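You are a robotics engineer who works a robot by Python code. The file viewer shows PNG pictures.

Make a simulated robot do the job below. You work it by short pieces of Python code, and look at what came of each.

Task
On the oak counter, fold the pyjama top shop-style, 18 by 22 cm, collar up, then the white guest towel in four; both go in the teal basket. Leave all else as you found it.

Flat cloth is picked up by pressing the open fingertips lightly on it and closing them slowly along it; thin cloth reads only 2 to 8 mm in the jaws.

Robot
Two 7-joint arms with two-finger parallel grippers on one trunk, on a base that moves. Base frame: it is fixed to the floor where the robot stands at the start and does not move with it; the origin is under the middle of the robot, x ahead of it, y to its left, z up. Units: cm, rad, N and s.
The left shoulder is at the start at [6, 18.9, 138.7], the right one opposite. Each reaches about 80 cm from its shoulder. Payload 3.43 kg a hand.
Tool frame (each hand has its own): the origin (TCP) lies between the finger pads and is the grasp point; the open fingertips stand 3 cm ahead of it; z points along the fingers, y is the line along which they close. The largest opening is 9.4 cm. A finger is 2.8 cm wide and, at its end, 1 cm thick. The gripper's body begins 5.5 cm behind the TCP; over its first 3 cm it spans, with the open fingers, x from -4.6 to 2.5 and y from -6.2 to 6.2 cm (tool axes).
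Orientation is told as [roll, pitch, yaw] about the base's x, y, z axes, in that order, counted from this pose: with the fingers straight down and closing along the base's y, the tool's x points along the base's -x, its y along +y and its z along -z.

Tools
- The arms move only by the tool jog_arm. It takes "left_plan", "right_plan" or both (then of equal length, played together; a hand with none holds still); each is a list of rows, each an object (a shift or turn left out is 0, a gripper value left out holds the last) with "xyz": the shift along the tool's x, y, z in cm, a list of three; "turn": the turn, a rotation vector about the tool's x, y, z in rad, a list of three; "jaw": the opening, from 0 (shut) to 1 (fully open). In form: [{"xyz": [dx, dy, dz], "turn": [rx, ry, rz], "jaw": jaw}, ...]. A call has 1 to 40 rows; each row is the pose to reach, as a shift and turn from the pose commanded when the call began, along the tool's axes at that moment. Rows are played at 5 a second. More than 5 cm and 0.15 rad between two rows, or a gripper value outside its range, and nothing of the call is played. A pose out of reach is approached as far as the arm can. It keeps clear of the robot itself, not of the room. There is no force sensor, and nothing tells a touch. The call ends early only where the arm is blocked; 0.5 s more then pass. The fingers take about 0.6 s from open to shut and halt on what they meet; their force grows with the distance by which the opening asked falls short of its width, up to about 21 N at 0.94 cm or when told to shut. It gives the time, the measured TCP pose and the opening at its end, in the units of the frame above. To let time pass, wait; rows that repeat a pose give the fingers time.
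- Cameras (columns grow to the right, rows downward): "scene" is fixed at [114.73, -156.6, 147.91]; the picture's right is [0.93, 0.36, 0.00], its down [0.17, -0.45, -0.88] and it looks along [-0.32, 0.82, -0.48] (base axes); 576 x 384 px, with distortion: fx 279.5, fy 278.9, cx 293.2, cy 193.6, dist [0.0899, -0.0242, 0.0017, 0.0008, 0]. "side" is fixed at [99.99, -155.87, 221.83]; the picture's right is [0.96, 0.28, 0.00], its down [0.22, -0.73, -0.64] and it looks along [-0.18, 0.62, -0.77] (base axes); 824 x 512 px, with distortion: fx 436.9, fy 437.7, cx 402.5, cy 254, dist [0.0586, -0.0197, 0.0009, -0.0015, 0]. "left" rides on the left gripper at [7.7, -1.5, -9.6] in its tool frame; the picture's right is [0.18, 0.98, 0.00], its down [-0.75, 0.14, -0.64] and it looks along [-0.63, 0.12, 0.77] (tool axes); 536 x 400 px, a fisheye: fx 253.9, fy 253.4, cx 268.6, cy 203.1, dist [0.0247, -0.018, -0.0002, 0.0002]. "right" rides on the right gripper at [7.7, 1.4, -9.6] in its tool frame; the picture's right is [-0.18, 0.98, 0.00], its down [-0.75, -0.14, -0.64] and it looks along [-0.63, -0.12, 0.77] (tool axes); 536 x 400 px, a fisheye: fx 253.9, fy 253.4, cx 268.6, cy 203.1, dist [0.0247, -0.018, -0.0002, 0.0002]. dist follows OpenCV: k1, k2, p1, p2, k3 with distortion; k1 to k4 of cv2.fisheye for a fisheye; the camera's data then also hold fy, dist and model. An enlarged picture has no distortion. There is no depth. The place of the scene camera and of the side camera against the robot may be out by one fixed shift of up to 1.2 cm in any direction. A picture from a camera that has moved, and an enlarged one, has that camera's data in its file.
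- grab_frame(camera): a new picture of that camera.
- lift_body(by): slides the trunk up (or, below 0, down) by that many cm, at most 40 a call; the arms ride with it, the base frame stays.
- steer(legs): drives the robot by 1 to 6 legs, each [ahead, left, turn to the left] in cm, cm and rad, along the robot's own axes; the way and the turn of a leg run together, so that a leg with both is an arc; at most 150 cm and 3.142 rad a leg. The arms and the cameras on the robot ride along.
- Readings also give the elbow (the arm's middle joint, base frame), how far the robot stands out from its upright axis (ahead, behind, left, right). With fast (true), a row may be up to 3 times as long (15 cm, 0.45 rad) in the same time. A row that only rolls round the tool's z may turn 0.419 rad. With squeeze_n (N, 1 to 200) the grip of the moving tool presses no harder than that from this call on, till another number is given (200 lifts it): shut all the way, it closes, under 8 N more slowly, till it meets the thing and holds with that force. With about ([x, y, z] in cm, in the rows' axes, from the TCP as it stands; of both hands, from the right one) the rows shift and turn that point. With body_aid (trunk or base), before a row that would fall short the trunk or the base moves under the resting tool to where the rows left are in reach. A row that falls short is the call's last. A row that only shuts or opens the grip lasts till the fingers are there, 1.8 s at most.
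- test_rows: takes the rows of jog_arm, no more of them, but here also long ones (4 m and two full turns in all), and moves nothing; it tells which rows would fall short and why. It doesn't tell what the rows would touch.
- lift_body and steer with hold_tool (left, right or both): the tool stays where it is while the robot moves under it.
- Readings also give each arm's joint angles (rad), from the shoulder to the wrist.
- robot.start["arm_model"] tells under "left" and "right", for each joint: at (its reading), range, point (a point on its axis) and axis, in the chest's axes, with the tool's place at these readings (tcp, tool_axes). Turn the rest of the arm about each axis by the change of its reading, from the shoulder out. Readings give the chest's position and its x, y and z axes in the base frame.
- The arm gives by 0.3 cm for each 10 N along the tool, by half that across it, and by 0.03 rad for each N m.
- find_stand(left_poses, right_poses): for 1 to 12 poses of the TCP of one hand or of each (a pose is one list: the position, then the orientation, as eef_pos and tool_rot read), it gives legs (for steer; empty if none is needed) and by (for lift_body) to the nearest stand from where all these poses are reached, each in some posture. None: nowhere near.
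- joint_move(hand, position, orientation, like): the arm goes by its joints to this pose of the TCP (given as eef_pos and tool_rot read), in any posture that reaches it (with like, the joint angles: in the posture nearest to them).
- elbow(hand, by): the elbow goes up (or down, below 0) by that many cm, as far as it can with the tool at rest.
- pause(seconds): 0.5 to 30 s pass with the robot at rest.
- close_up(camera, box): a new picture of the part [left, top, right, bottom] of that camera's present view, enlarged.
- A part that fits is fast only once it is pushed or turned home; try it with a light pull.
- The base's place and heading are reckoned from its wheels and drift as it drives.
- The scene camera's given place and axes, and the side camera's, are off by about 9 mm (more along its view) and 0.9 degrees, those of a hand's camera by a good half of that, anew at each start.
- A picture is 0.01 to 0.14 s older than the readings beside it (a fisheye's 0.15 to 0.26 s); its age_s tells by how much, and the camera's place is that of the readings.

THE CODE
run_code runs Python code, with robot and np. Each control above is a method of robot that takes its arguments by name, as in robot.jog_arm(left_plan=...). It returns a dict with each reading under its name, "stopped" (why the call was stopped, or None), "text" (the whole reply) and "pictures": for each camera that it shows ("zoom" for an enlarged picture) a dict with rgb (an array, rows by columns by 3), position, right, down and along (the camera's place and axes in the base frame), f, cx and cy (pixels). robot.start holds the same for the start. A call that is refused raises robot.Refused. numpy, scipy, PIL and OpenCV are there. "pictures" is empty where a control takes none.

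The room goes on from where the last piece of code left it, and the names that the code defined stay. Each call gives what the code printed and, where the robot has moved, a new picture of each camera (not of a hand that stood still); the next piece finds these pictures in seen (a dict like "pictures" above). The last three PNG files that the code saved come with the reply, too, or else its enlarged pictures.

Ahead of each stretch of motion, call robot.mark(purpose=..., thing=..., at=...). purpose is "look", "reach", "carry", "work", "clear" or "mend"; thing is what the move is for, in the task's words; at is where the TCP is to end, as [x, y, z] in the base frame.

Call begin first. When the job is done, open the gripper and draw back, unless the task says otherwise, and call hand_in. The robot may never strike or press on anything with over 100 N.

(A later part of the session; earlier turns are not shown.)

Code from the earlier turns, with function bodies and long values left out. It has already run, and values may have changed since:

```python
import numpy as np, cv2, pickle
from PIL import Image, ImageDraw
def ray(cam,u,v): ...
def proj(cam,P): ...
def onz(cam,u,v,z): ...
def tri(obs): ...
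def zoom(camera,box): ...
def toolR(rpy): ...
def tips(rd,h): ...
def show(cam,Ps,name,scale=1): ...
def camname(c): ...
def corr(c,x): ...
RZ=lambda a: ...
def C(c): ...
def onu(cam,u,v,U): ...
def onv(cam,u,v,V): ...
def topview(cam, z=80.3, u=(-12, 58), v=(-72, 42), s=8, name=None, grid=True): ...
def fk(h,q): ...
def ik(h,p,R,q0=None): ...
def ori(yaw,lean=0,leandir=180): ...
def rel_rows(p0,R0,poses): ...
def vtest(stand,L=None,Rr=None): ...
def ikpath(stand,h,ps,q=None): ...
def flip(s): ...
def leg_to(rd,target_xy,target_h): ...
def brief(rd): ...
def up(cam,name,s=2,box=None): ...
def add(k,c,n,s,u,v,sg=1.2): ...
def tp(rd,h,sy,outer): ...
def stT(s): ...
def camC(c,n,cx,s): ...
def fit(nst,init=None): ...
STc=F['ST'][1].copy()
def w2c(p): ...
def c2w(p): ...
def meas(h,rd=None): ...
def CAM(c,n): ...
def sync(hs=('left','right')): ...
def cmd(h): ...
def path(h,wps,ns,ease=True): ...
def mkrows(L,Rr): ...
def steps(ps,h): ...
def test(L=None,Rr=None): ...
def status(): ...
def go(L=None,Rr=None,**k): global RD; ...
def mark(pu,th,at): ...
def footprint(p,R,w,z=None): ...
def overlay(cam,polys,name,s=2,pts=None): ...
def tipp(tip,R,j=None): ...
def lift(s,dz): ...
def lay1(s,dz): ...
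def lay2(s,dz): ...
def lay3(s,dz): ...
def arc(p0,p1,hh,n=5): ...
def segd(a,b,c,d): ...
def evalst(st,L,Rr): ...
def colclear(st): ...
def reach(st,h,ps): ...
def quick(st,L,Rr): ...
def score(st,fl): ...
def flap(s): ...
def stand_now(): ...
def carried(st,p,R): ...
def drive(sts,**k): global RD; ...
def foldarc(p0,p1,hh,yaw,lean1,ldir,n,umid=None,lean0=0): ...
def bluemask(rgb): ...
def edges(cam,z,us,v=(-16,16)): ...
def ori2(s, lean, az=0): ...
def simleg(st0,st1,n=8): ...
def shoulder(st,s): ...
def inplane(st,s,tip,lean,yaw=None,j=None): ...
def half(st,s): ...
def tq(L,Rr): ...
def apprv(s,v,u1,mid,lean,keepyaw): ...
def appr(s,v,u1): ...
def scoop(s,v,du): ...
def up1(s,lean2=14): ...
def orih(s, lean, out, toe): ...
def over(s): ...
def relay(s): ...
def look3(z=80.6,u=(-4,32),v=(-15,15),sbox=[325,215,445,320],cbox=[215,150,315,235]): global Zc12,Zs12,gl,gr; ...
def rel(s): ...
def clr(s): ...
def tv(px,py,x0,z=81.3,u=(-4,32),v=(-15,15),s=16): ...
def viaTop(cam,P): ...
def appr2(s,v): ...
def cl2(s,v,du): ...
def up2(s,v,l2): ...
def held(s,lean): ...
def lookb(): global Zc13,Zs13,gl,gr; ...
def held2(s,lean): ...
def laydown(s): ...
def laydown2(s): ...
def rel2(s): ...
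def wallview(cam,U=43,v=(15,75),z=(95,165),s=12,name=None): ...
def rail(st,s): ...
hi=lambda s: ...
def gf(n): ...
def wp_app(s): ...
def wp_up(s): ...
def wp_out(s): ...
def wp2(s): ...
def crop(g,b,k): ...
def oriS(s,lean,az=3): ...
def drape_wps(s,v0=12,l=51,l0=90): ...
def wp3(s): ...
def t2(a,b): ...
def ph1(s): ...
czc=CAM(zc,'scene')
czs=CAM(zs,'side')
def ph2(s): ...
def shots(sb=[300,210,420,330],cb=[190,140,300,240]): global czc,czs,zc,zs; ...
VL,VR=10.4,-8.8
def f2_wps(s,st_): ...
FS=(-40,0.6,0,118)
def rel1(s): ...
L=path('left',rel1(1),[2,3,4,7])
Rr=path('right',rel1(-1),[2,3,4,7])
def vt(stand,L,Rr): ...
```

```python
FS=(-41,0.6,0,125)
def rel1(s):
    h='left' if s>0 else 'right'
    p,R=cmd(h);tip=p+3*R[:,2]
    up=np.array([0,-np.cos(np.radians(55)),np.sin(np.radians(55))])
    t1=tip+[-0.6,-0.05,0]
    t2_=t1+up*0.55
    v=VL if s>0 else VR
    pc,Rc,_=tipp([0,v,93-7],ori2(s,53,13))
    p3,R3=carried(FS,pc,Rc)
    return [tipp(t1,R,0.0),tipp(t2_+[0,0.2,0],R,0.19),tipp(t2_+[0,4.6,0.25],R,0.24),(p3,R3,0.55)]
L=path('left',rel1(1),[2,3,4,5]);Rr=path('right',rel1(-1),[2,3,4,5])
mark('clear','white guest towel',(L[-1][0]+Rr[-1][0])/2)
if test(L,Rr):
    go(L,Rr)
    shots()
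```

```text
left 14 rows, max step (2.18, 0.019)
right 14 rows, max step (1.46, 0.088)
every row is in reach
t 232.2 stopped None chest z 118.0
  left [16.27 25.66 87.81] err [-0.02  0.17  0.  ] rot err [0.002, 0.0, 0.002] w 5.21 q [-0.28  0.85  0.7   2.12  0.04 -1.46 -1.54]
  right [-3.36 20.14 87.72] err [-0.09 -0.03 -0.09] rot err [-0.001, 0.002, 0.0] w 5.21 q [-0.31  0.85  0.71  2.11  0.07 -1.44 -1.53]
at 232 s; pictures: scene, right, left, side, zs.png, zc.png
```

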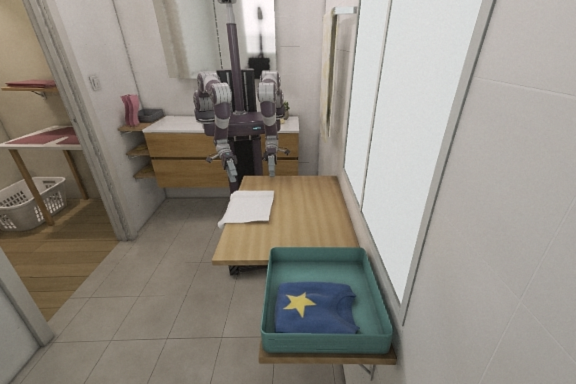

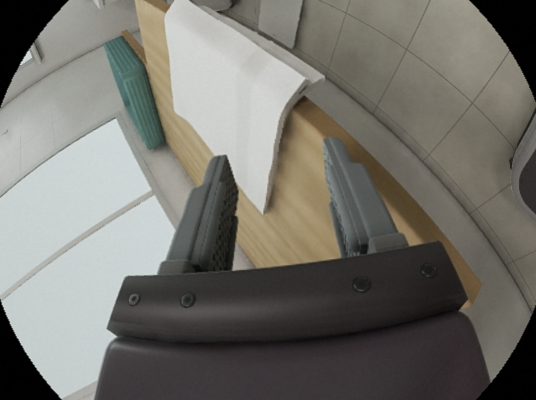

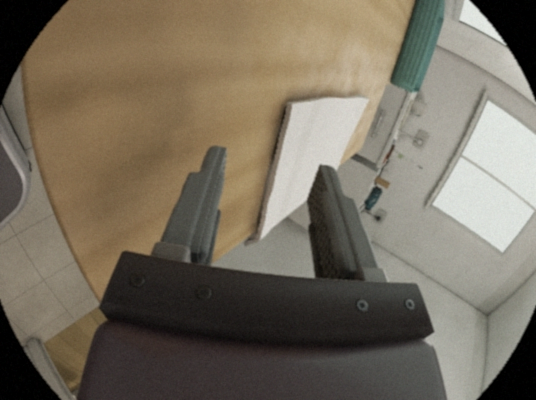

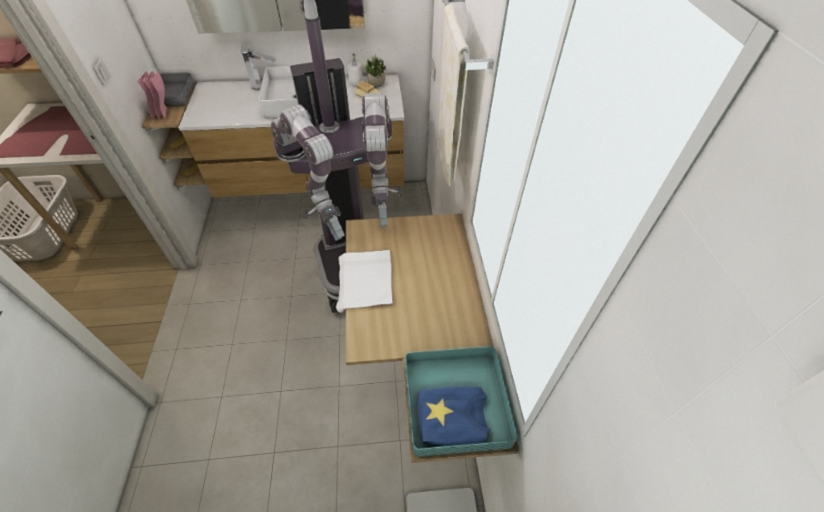

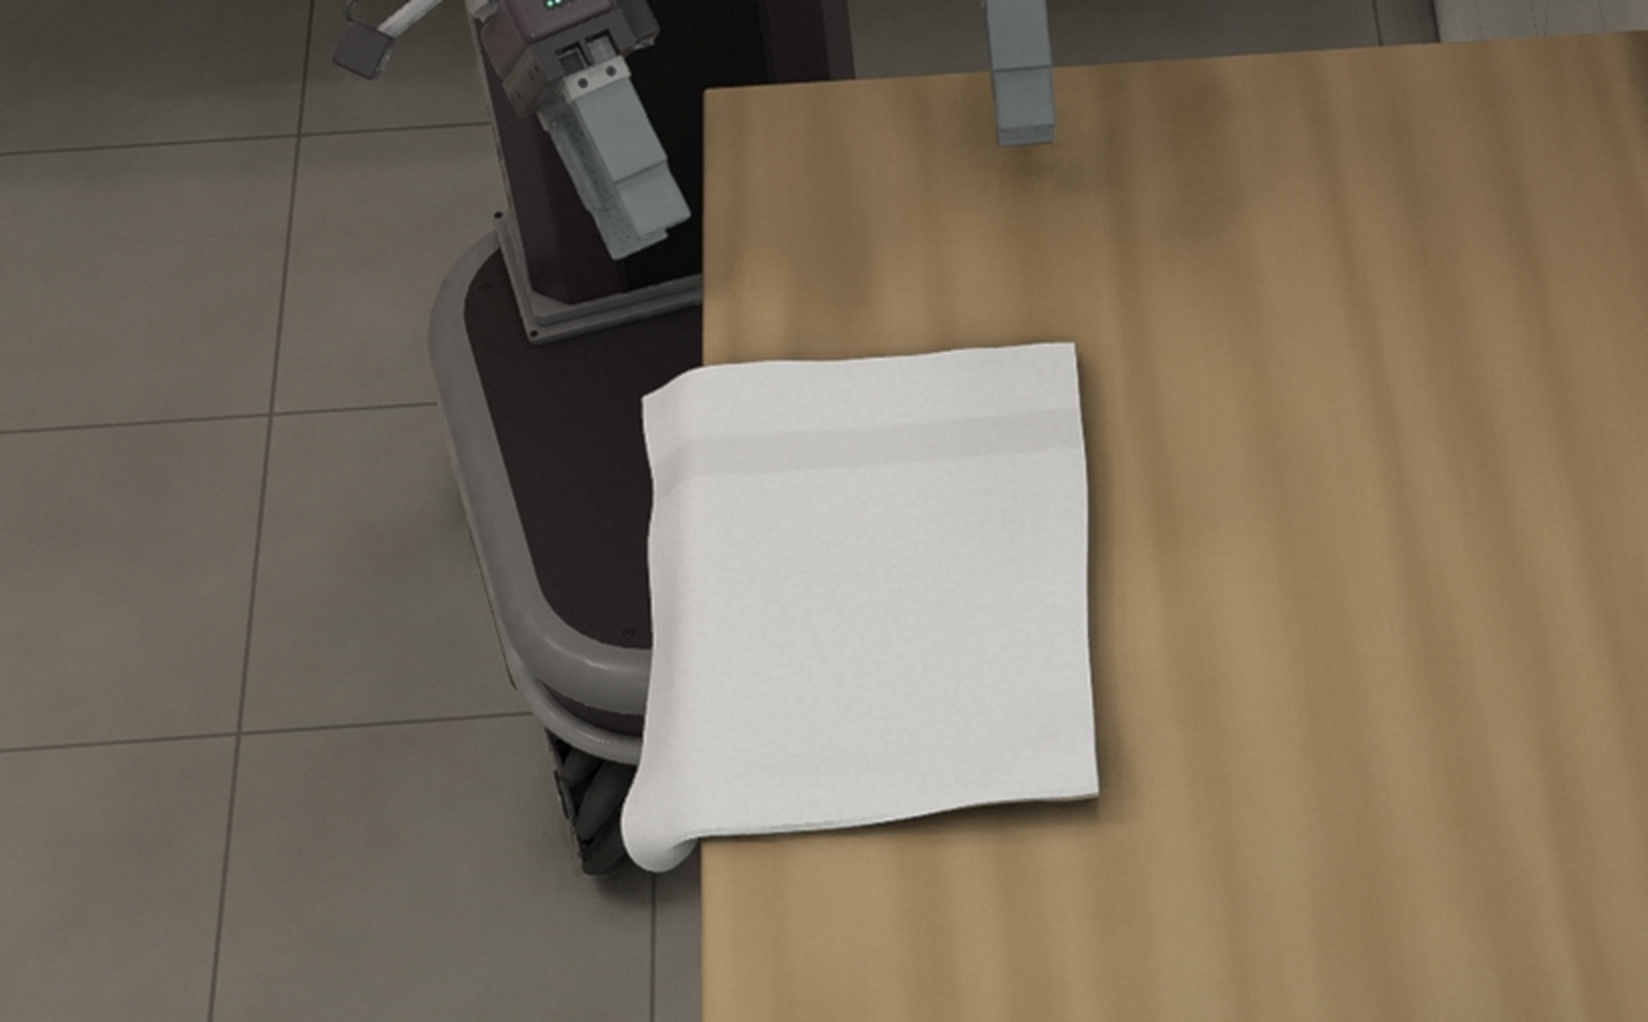

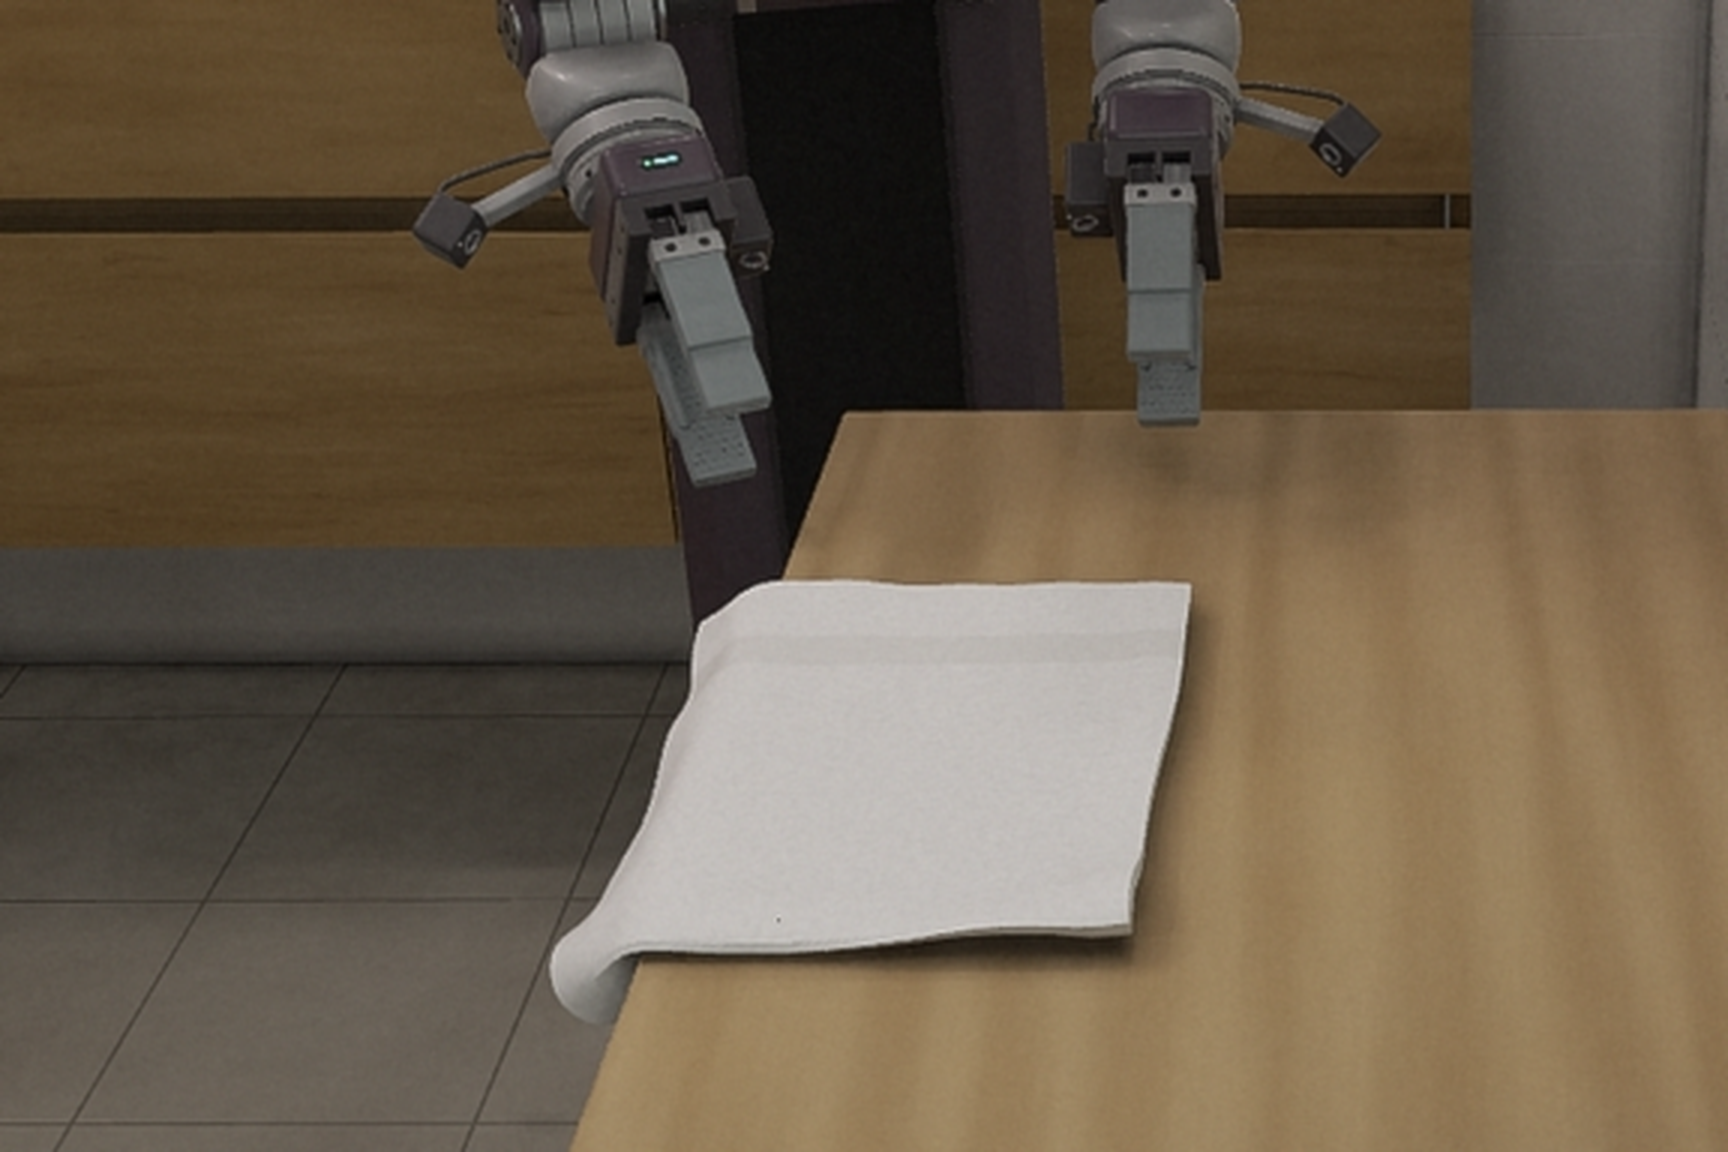

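```python
zr0=zoom('right',[150,0,350,130]);czr0=CAM(zr0,'right')
Image.fromarray(zr0['rgb']).resize((zr0['rgb'].shape[1]*2,zr0['rgb'].shape[0]*2),Image.LANCZOS).save('zr0.png')
czs0,czc0=czs,czc
print('hem front corner (top layer)',t2((643,397),(697,624)),'wall corner',t2((1074,343),(1191,584)),'crease wall',t2((1098,793),(1130,925)))
mark('reach','white guest towel',[-2.4,0.8,94.8])
RD=robot.lift_body(by=125-stand_now()[3]);sync()
if not RD['stopped']: drive([FS])
print(RD['stopped'])
```

```text
hem front corner (top layer) (array([-3.22, 14.08, 79.43]), [0.12, 0.12]) wall corner (array([18.38, 14.2 , 81.23]), [0.01, 0.01]) crease wall (array([ 17.79, -12.69,  81.46]), [0.01, 0.01])
legs [[  7.09 -75.05   1.31]] stand [-42.14  -0.16  -1.79 124.77]
t 237.8 stopped None chest z 124.77
  left [-3.76  9.79 94.75] err [-0.5   0.81 -0.01] rot err [-0.002, -0.001, 0.009] w 5.21 q [-0.28  0.85  0.69  2.13  0.04 -1.46 -1.54]
  right [ -4.06 -10.65  94.72] err [-0.3   0.78  0.03] rot err [-0.002, -0.0, 0.007] w 5.21 q [-0.31  0.85  0.68  2.13  0.07 -1.45 -1.53]
None
at 238 s; pictures: scene, right, left, side, zr0.png
```

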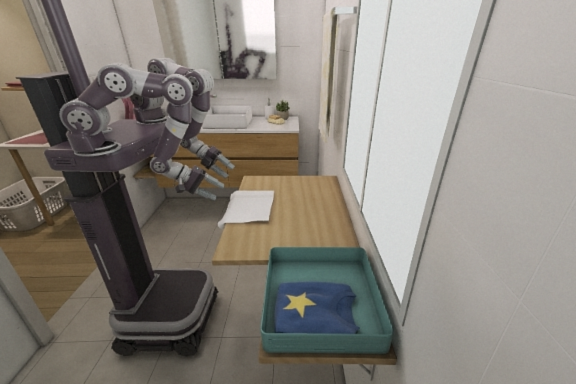

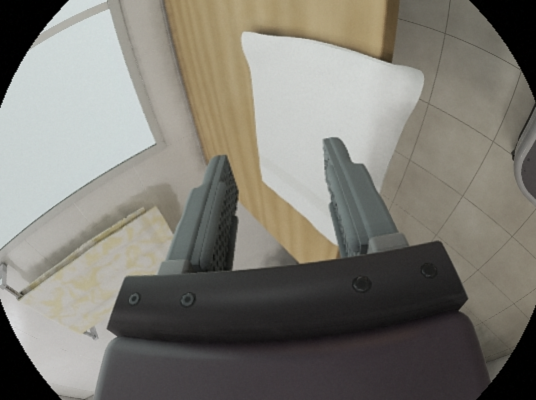

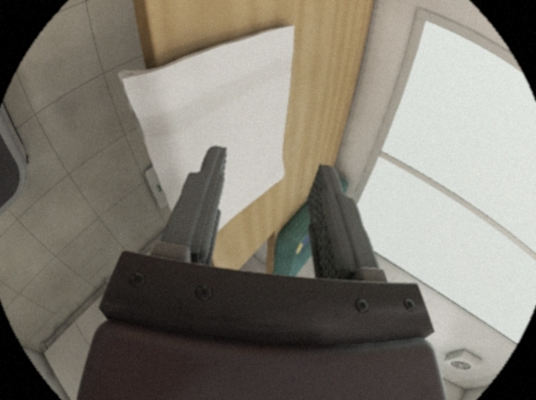

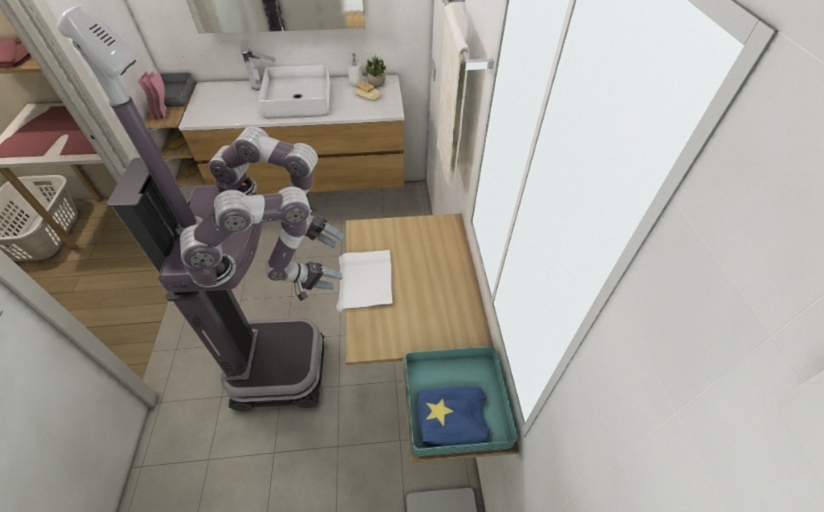

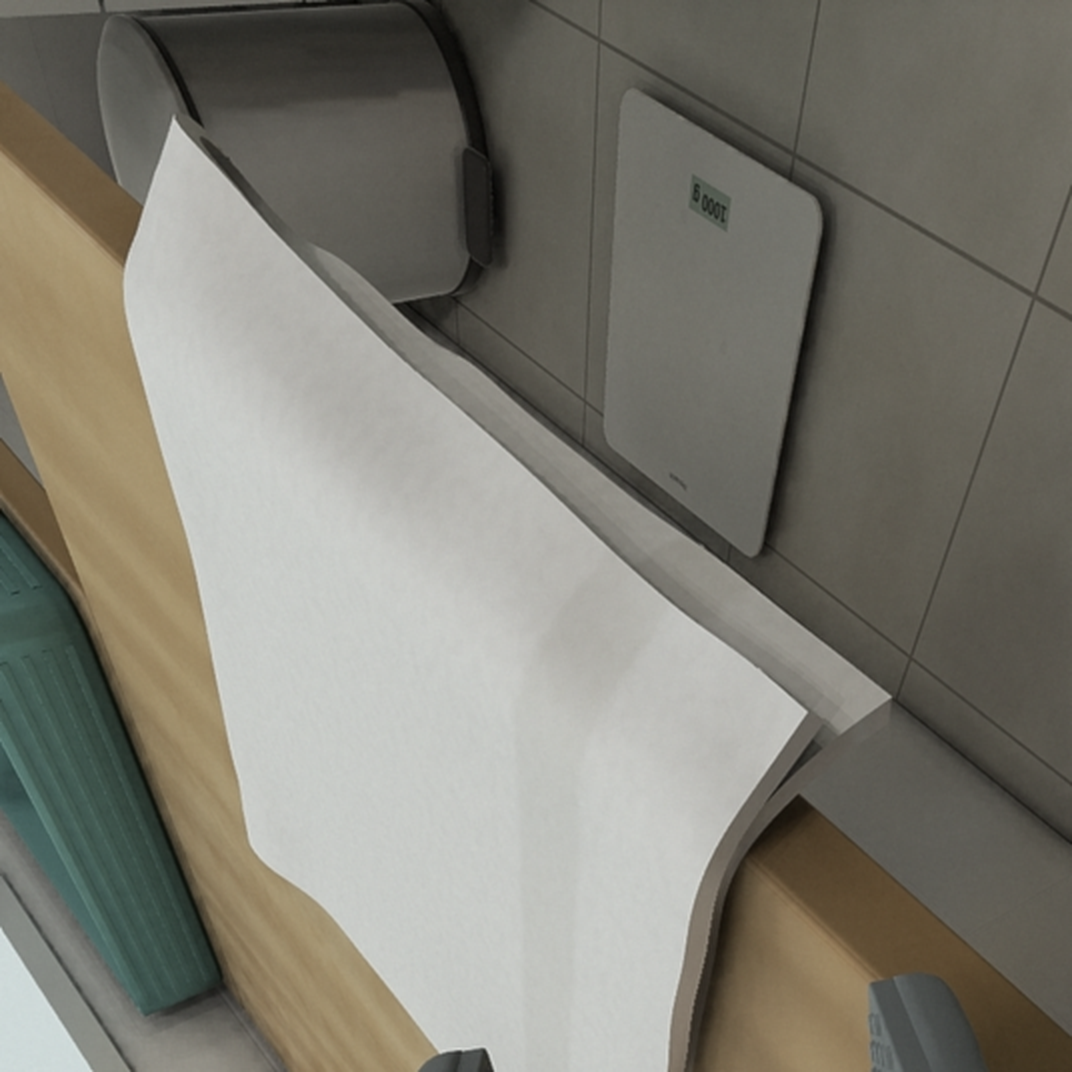

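```python
sync();st=stand_now()
gl=gf('left');gr=gf('right')
a=topview(CAM(gl,'left'),z=79.9,u=(-10,26),v=(-22,24),s=20);b=topview(CAM(gr,'right'),z=79.9,u=(-10,26),v=(-22,24),s=20)
Image.fromarray(np.hstack([a,b])).save('b.png')
shots([280,200,420,330],[170,140,300,240])
for h in('left','right'):
    p,R=meas(h);w=RD[h+'_grip_width']
    for sg in(1,-1):
        tip=p+3*R[:,2]+sg*R[:,1]*w/2
        print(h,tip.round(2),(proj(czs,tip)*2).round(0),(proj(czc,tip)*3).round(0))
```

```text
left [ 0.09  8.82 95.02] [[761. 321.]] [[825. 344.]]
left [-2.95  9.58 90.86] [[710. 369.]] [[765. 430.]]
right [ -3.25 -10.49  90.83] [[697. 692.]] [[640. 671.]]
right [-0.18 -9.85 94.99] [[752. 623.]] [[716. 559.]]
at 238 s; pictures: b.png, zs.png, zc.png
```

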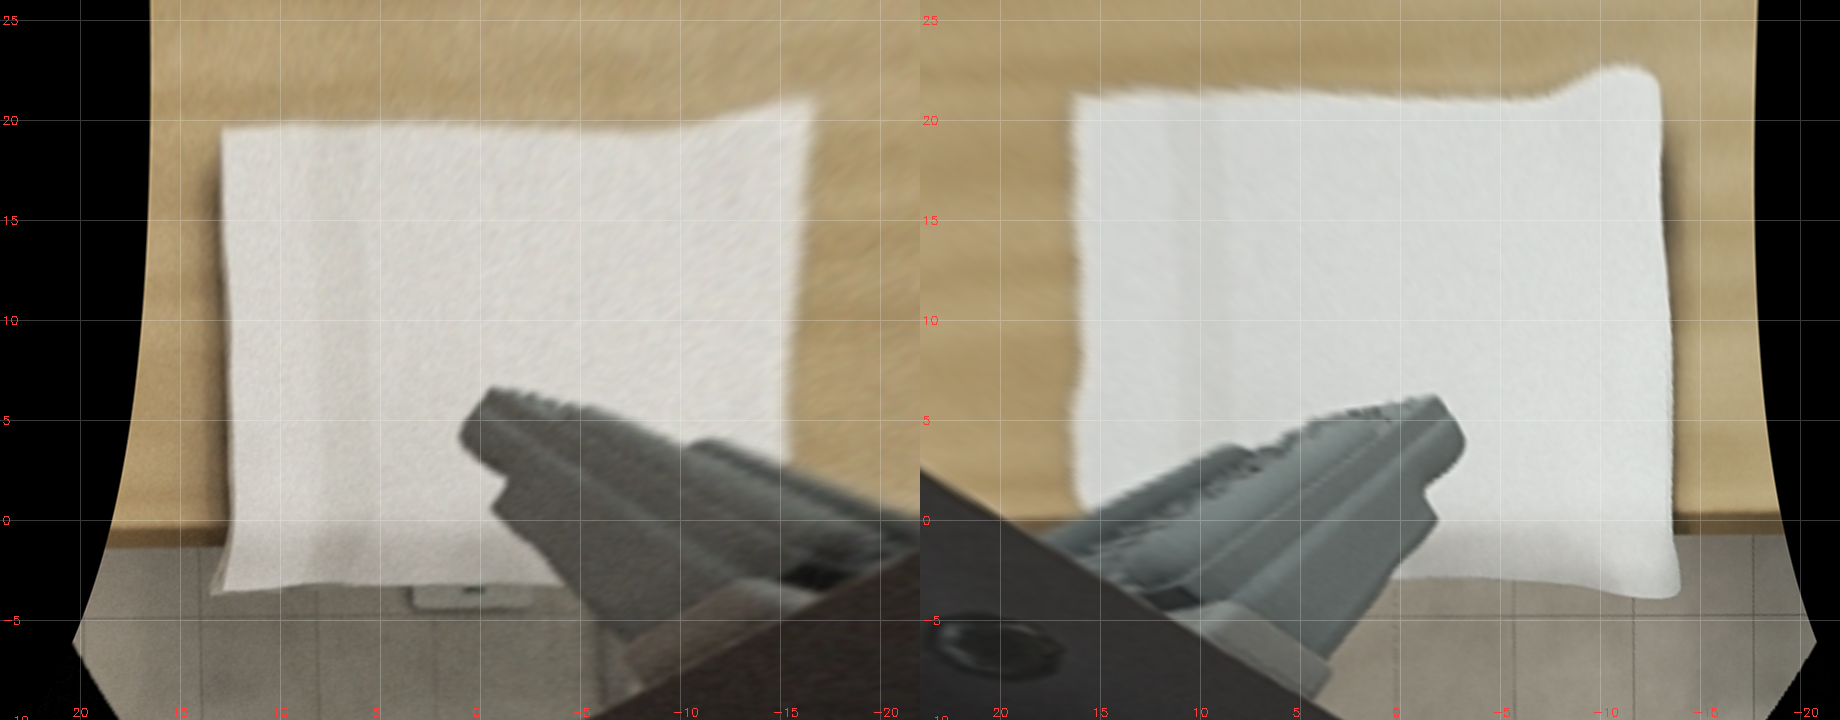

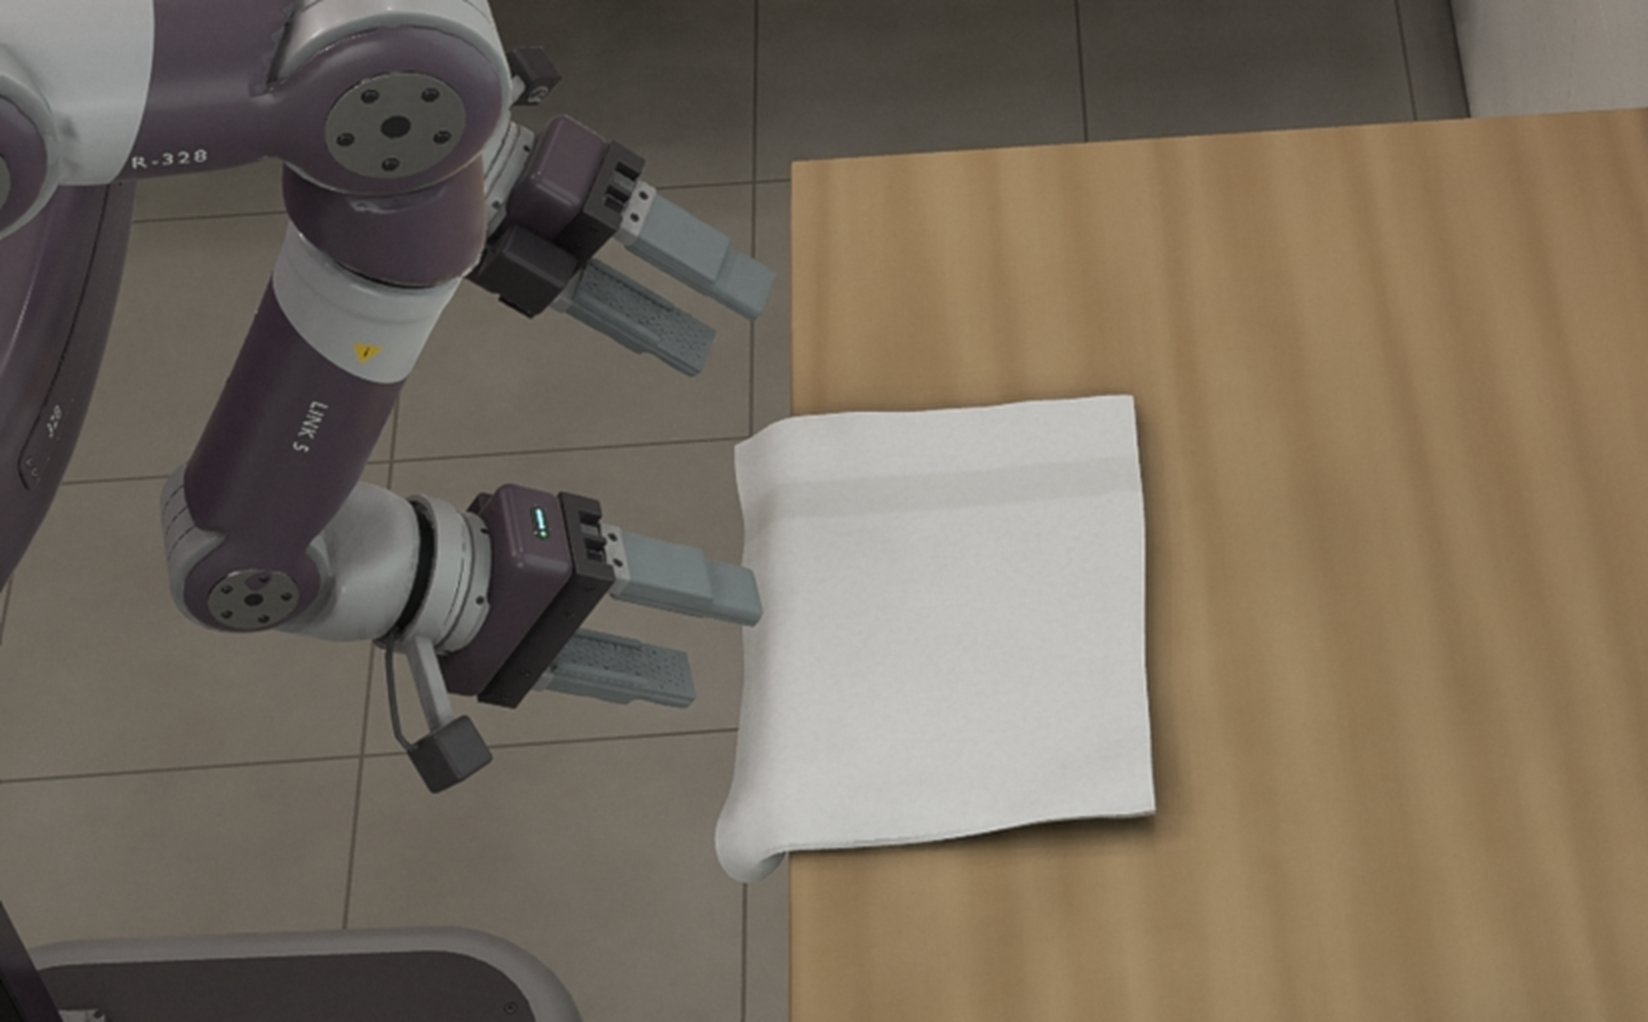

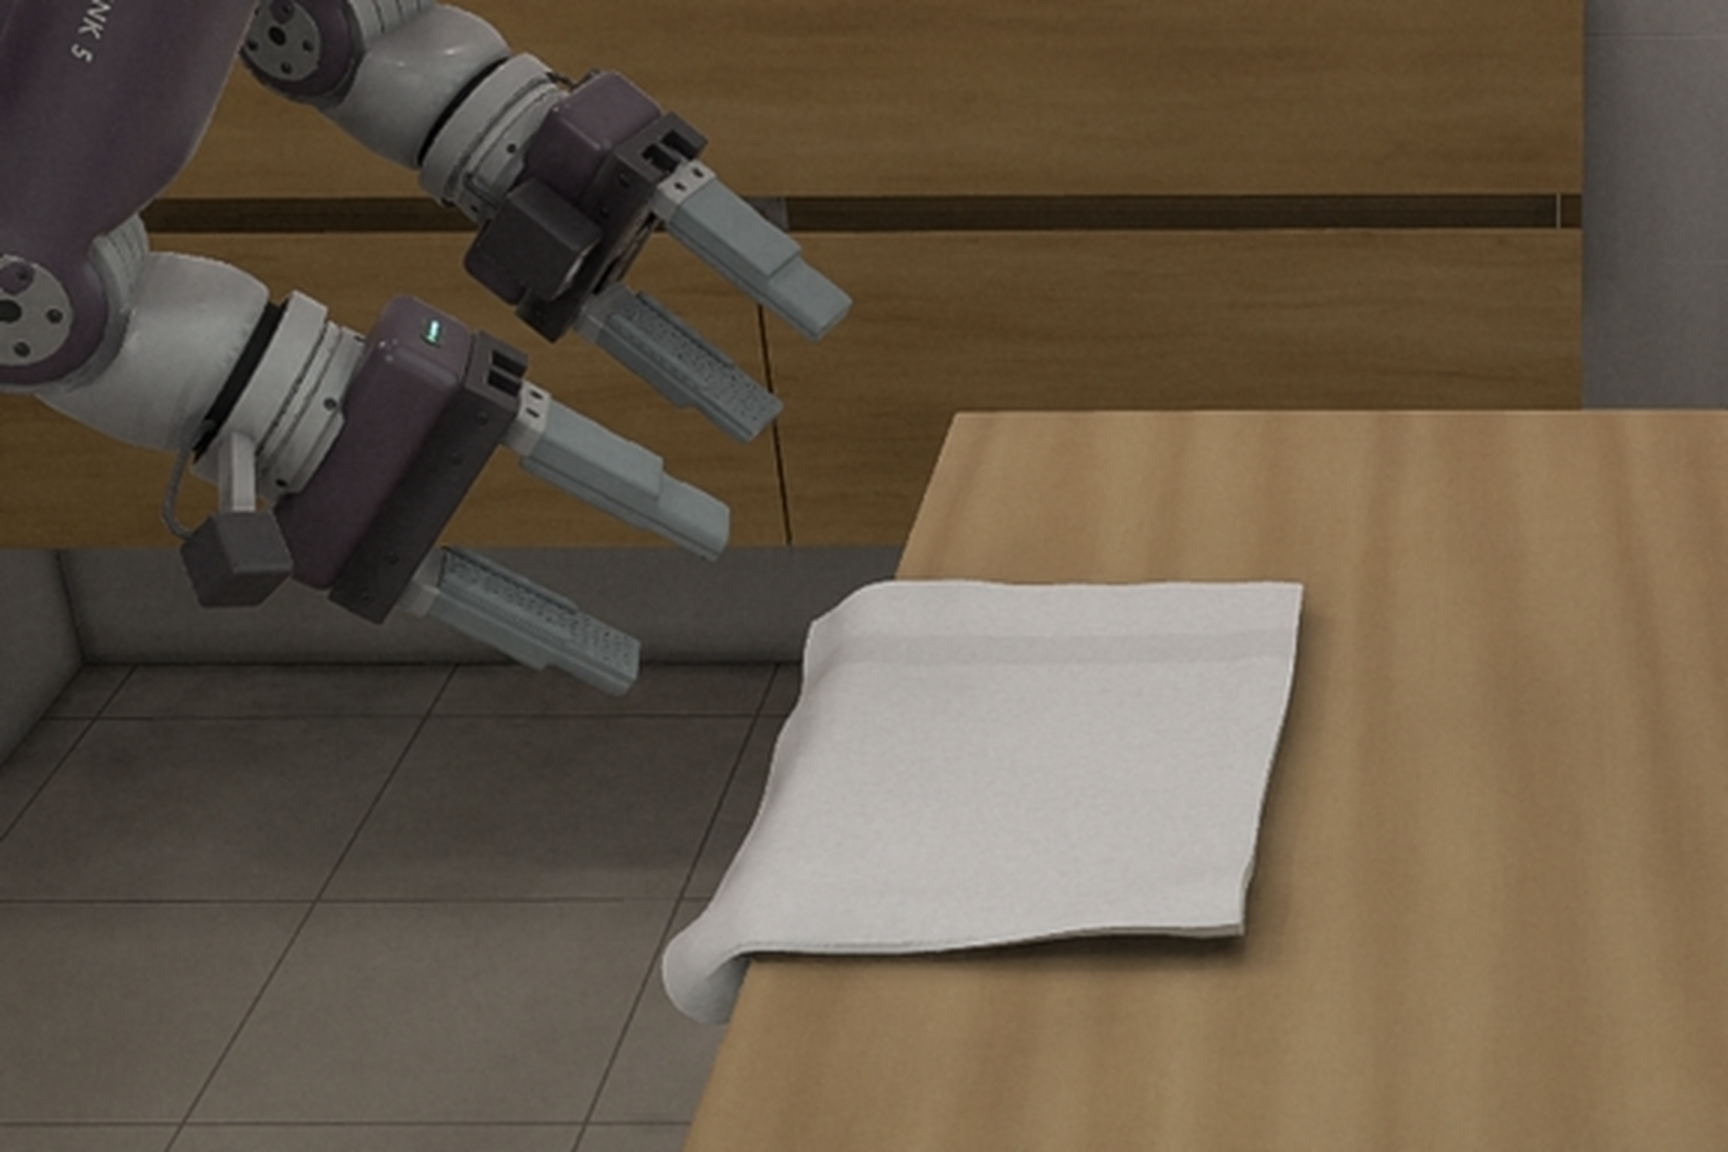

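```python
print('L lower pad tip',t2((705,354),(767,417)),'told (-2.95,9.58,90.86)')
print('R lower pad tip',t2((691,677),(638,657)),'told (-3.25,-10.49,90.83)')
cl=CAM(gl,'left');cr=CAM(gr,'right')
print('wall hem corner by L',onz(cl,294.5,26.5,81.2).round(2),' by R',onz(cr,262,179,81.2).round(2),'true (18.38,14.2)')
print('crease wall corner by R',onz(cr,244,32.5,81.5).round(2),' by L',onz(cl,283.5,177,81.5).round(2),'true (17.8,-12.7)')
print(STc)
```

```text
L lower pad tip (array([-3.14, 10.5 , 91.01]), [0.07, 0.07]) told (-2.95,9.58,90.86)
R lower pad tip (array([-3.5 , -9.7 , 90.98]), [0.01, 0.01]) told (-3.25,-10.49,90.83)
wall hem corner by L [17.74 13.14 81.2 ]  by R [18.99 13.49 81.2 ] true (18.38,14.2)
crease wall corner by R [ 19.01 -13.33  81.5 ]  by L [ 18.49 -13.76  81.5 ] true (17.8,-12.7)
[ 48.49 -61.44   0.36]
at 238 s; pictures: none, as the robot has not moved
```

```python
d=RZ(STc[2])@np.array([-0.2,0.85,0]);STc=np.array([STc[0]-d[0],STc[1]-d[1],STc[2]])
st=stand_now();print(st,meas('left')[0].round(2))
VL,VR=10.7,-8.5
def lowtip(s,v,u,z,lean,j,az=11):
    R=ori2(s,lean,az);w=9.4*j;up=R[:,1] if R[2,1]>0 else -R[:,1]
    return tipp(np.array([u,v,z])+up*w/2,R,j)
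def ap(s):
    v=VL if s>0 else VR
    return [lowtip(s,v+1.2*s,-6.2,82.5,58,0.78),lowtip(s,v+0.9*s,-5.0,76.0,66,0.88),lowtip(s,v,0.2,75.0,71,0.88)]
L=path('left',ap(1),[4,3,4]);Rr=path('right',ap(-1),[4,3,4])
for a in L:
    R=a[1];up=R[:,1] if R[2,1]>0 else -R[:,1];t=a[0]+3*R[:,2];print((t-up*4.7*a[2]).round(1),(t+up*4.7*a[2]).round(1))
test(L,Rr)
```

```text
[-42.34   0.69  -1.79 124.77] [-3.96 10.64 94.75]
[-3.9 10.8 89.5] [-0.7 10.  94.1]
[-4.9 11.3 87.3] [-1.5 10.5 92.5]
[-5.8 11.7 84.9] [-2.2 11.  90.6]
[-6.2 11.9 82.5] [-2.4 11.2 88.7]
[-6.  11.8 80. ] [-2.3 11.1 86.7]
[-5.5 11.7 77.5] [-2.  11.1 84.6]
[-5.  11.6 76. ] [-1.7 11.  83.6]
[-4.  11.4 75.6] [-0.9 10.8 83.2]
[-2.5 11.1 75.2] [ 0.5 10.6 82.9]
[-0.9 10.9 75. ] [ 1.9 10.3 82.8]
[ 0.2 10.7 75. ] [ 2.8 10.2 82.8]
left 11 rows, max step (2.45, 0.047)
right 11 rows, max step (2.45, 0.047)
every row is in reach
at 238 s; pictures: scene, side
```

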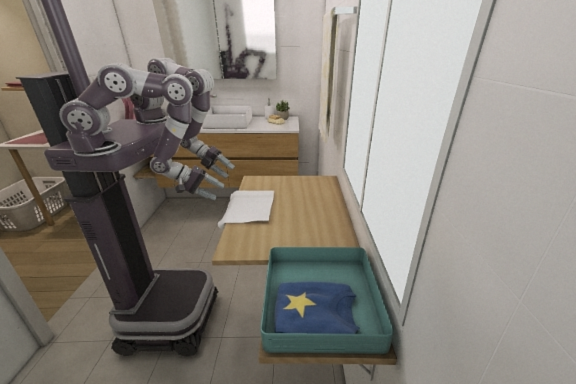

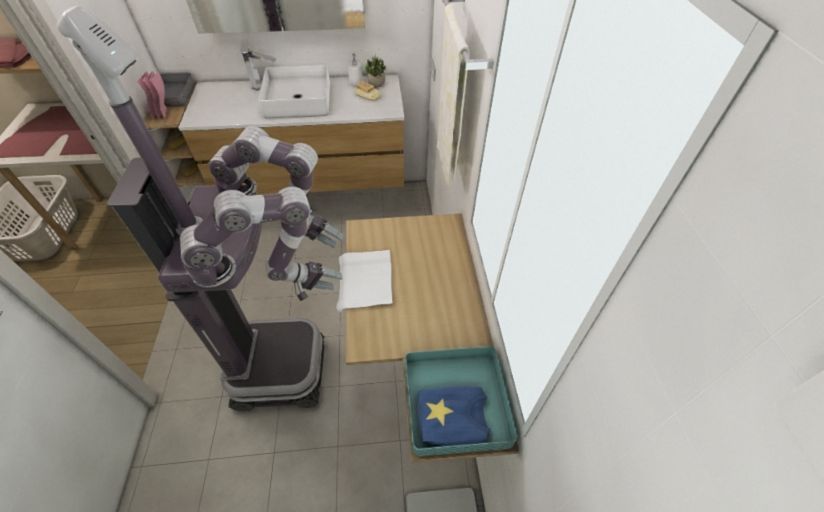

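```python
mark('reach','white guest towel',[-3.5,1.1,81.5])
go(L,Rr)
zl=zoom('left',[170,60,390,280]);zr=zoom('right',[150,50,390,290])
Image.fromarray(np.hstack([zl['rgb'],zr['rgb']])).resize((1608,804),Image.LANCZOS).save('z2.png')
czl=CAM(zl,'left');czr=CAM(zr,'right')
shots([300,230,400,330],[195,165,275,245])
```

```text
t 240.5 stopped None chest z 124.75
  left [-1.21 10.9  79.87] err [ 0.05 -0.08 -0.02] rot err [0.004, -0.003, 0.001] w 8.29 q [-0.29  1.55  0.72  1.34  0.12 -1.71 -1.52]
  right [-1.25 -8.81 79.84] err [ 0.02 -0.03 -0.05] rot err [0.002, 0.001, -0.003] w 8.29 q [-0.35  1.55  0.69  1.34  0.13 -1.68 -1.51]
at 240 s; pictures: scene, right, left, side, z2.png, zs.png, zc.png
```

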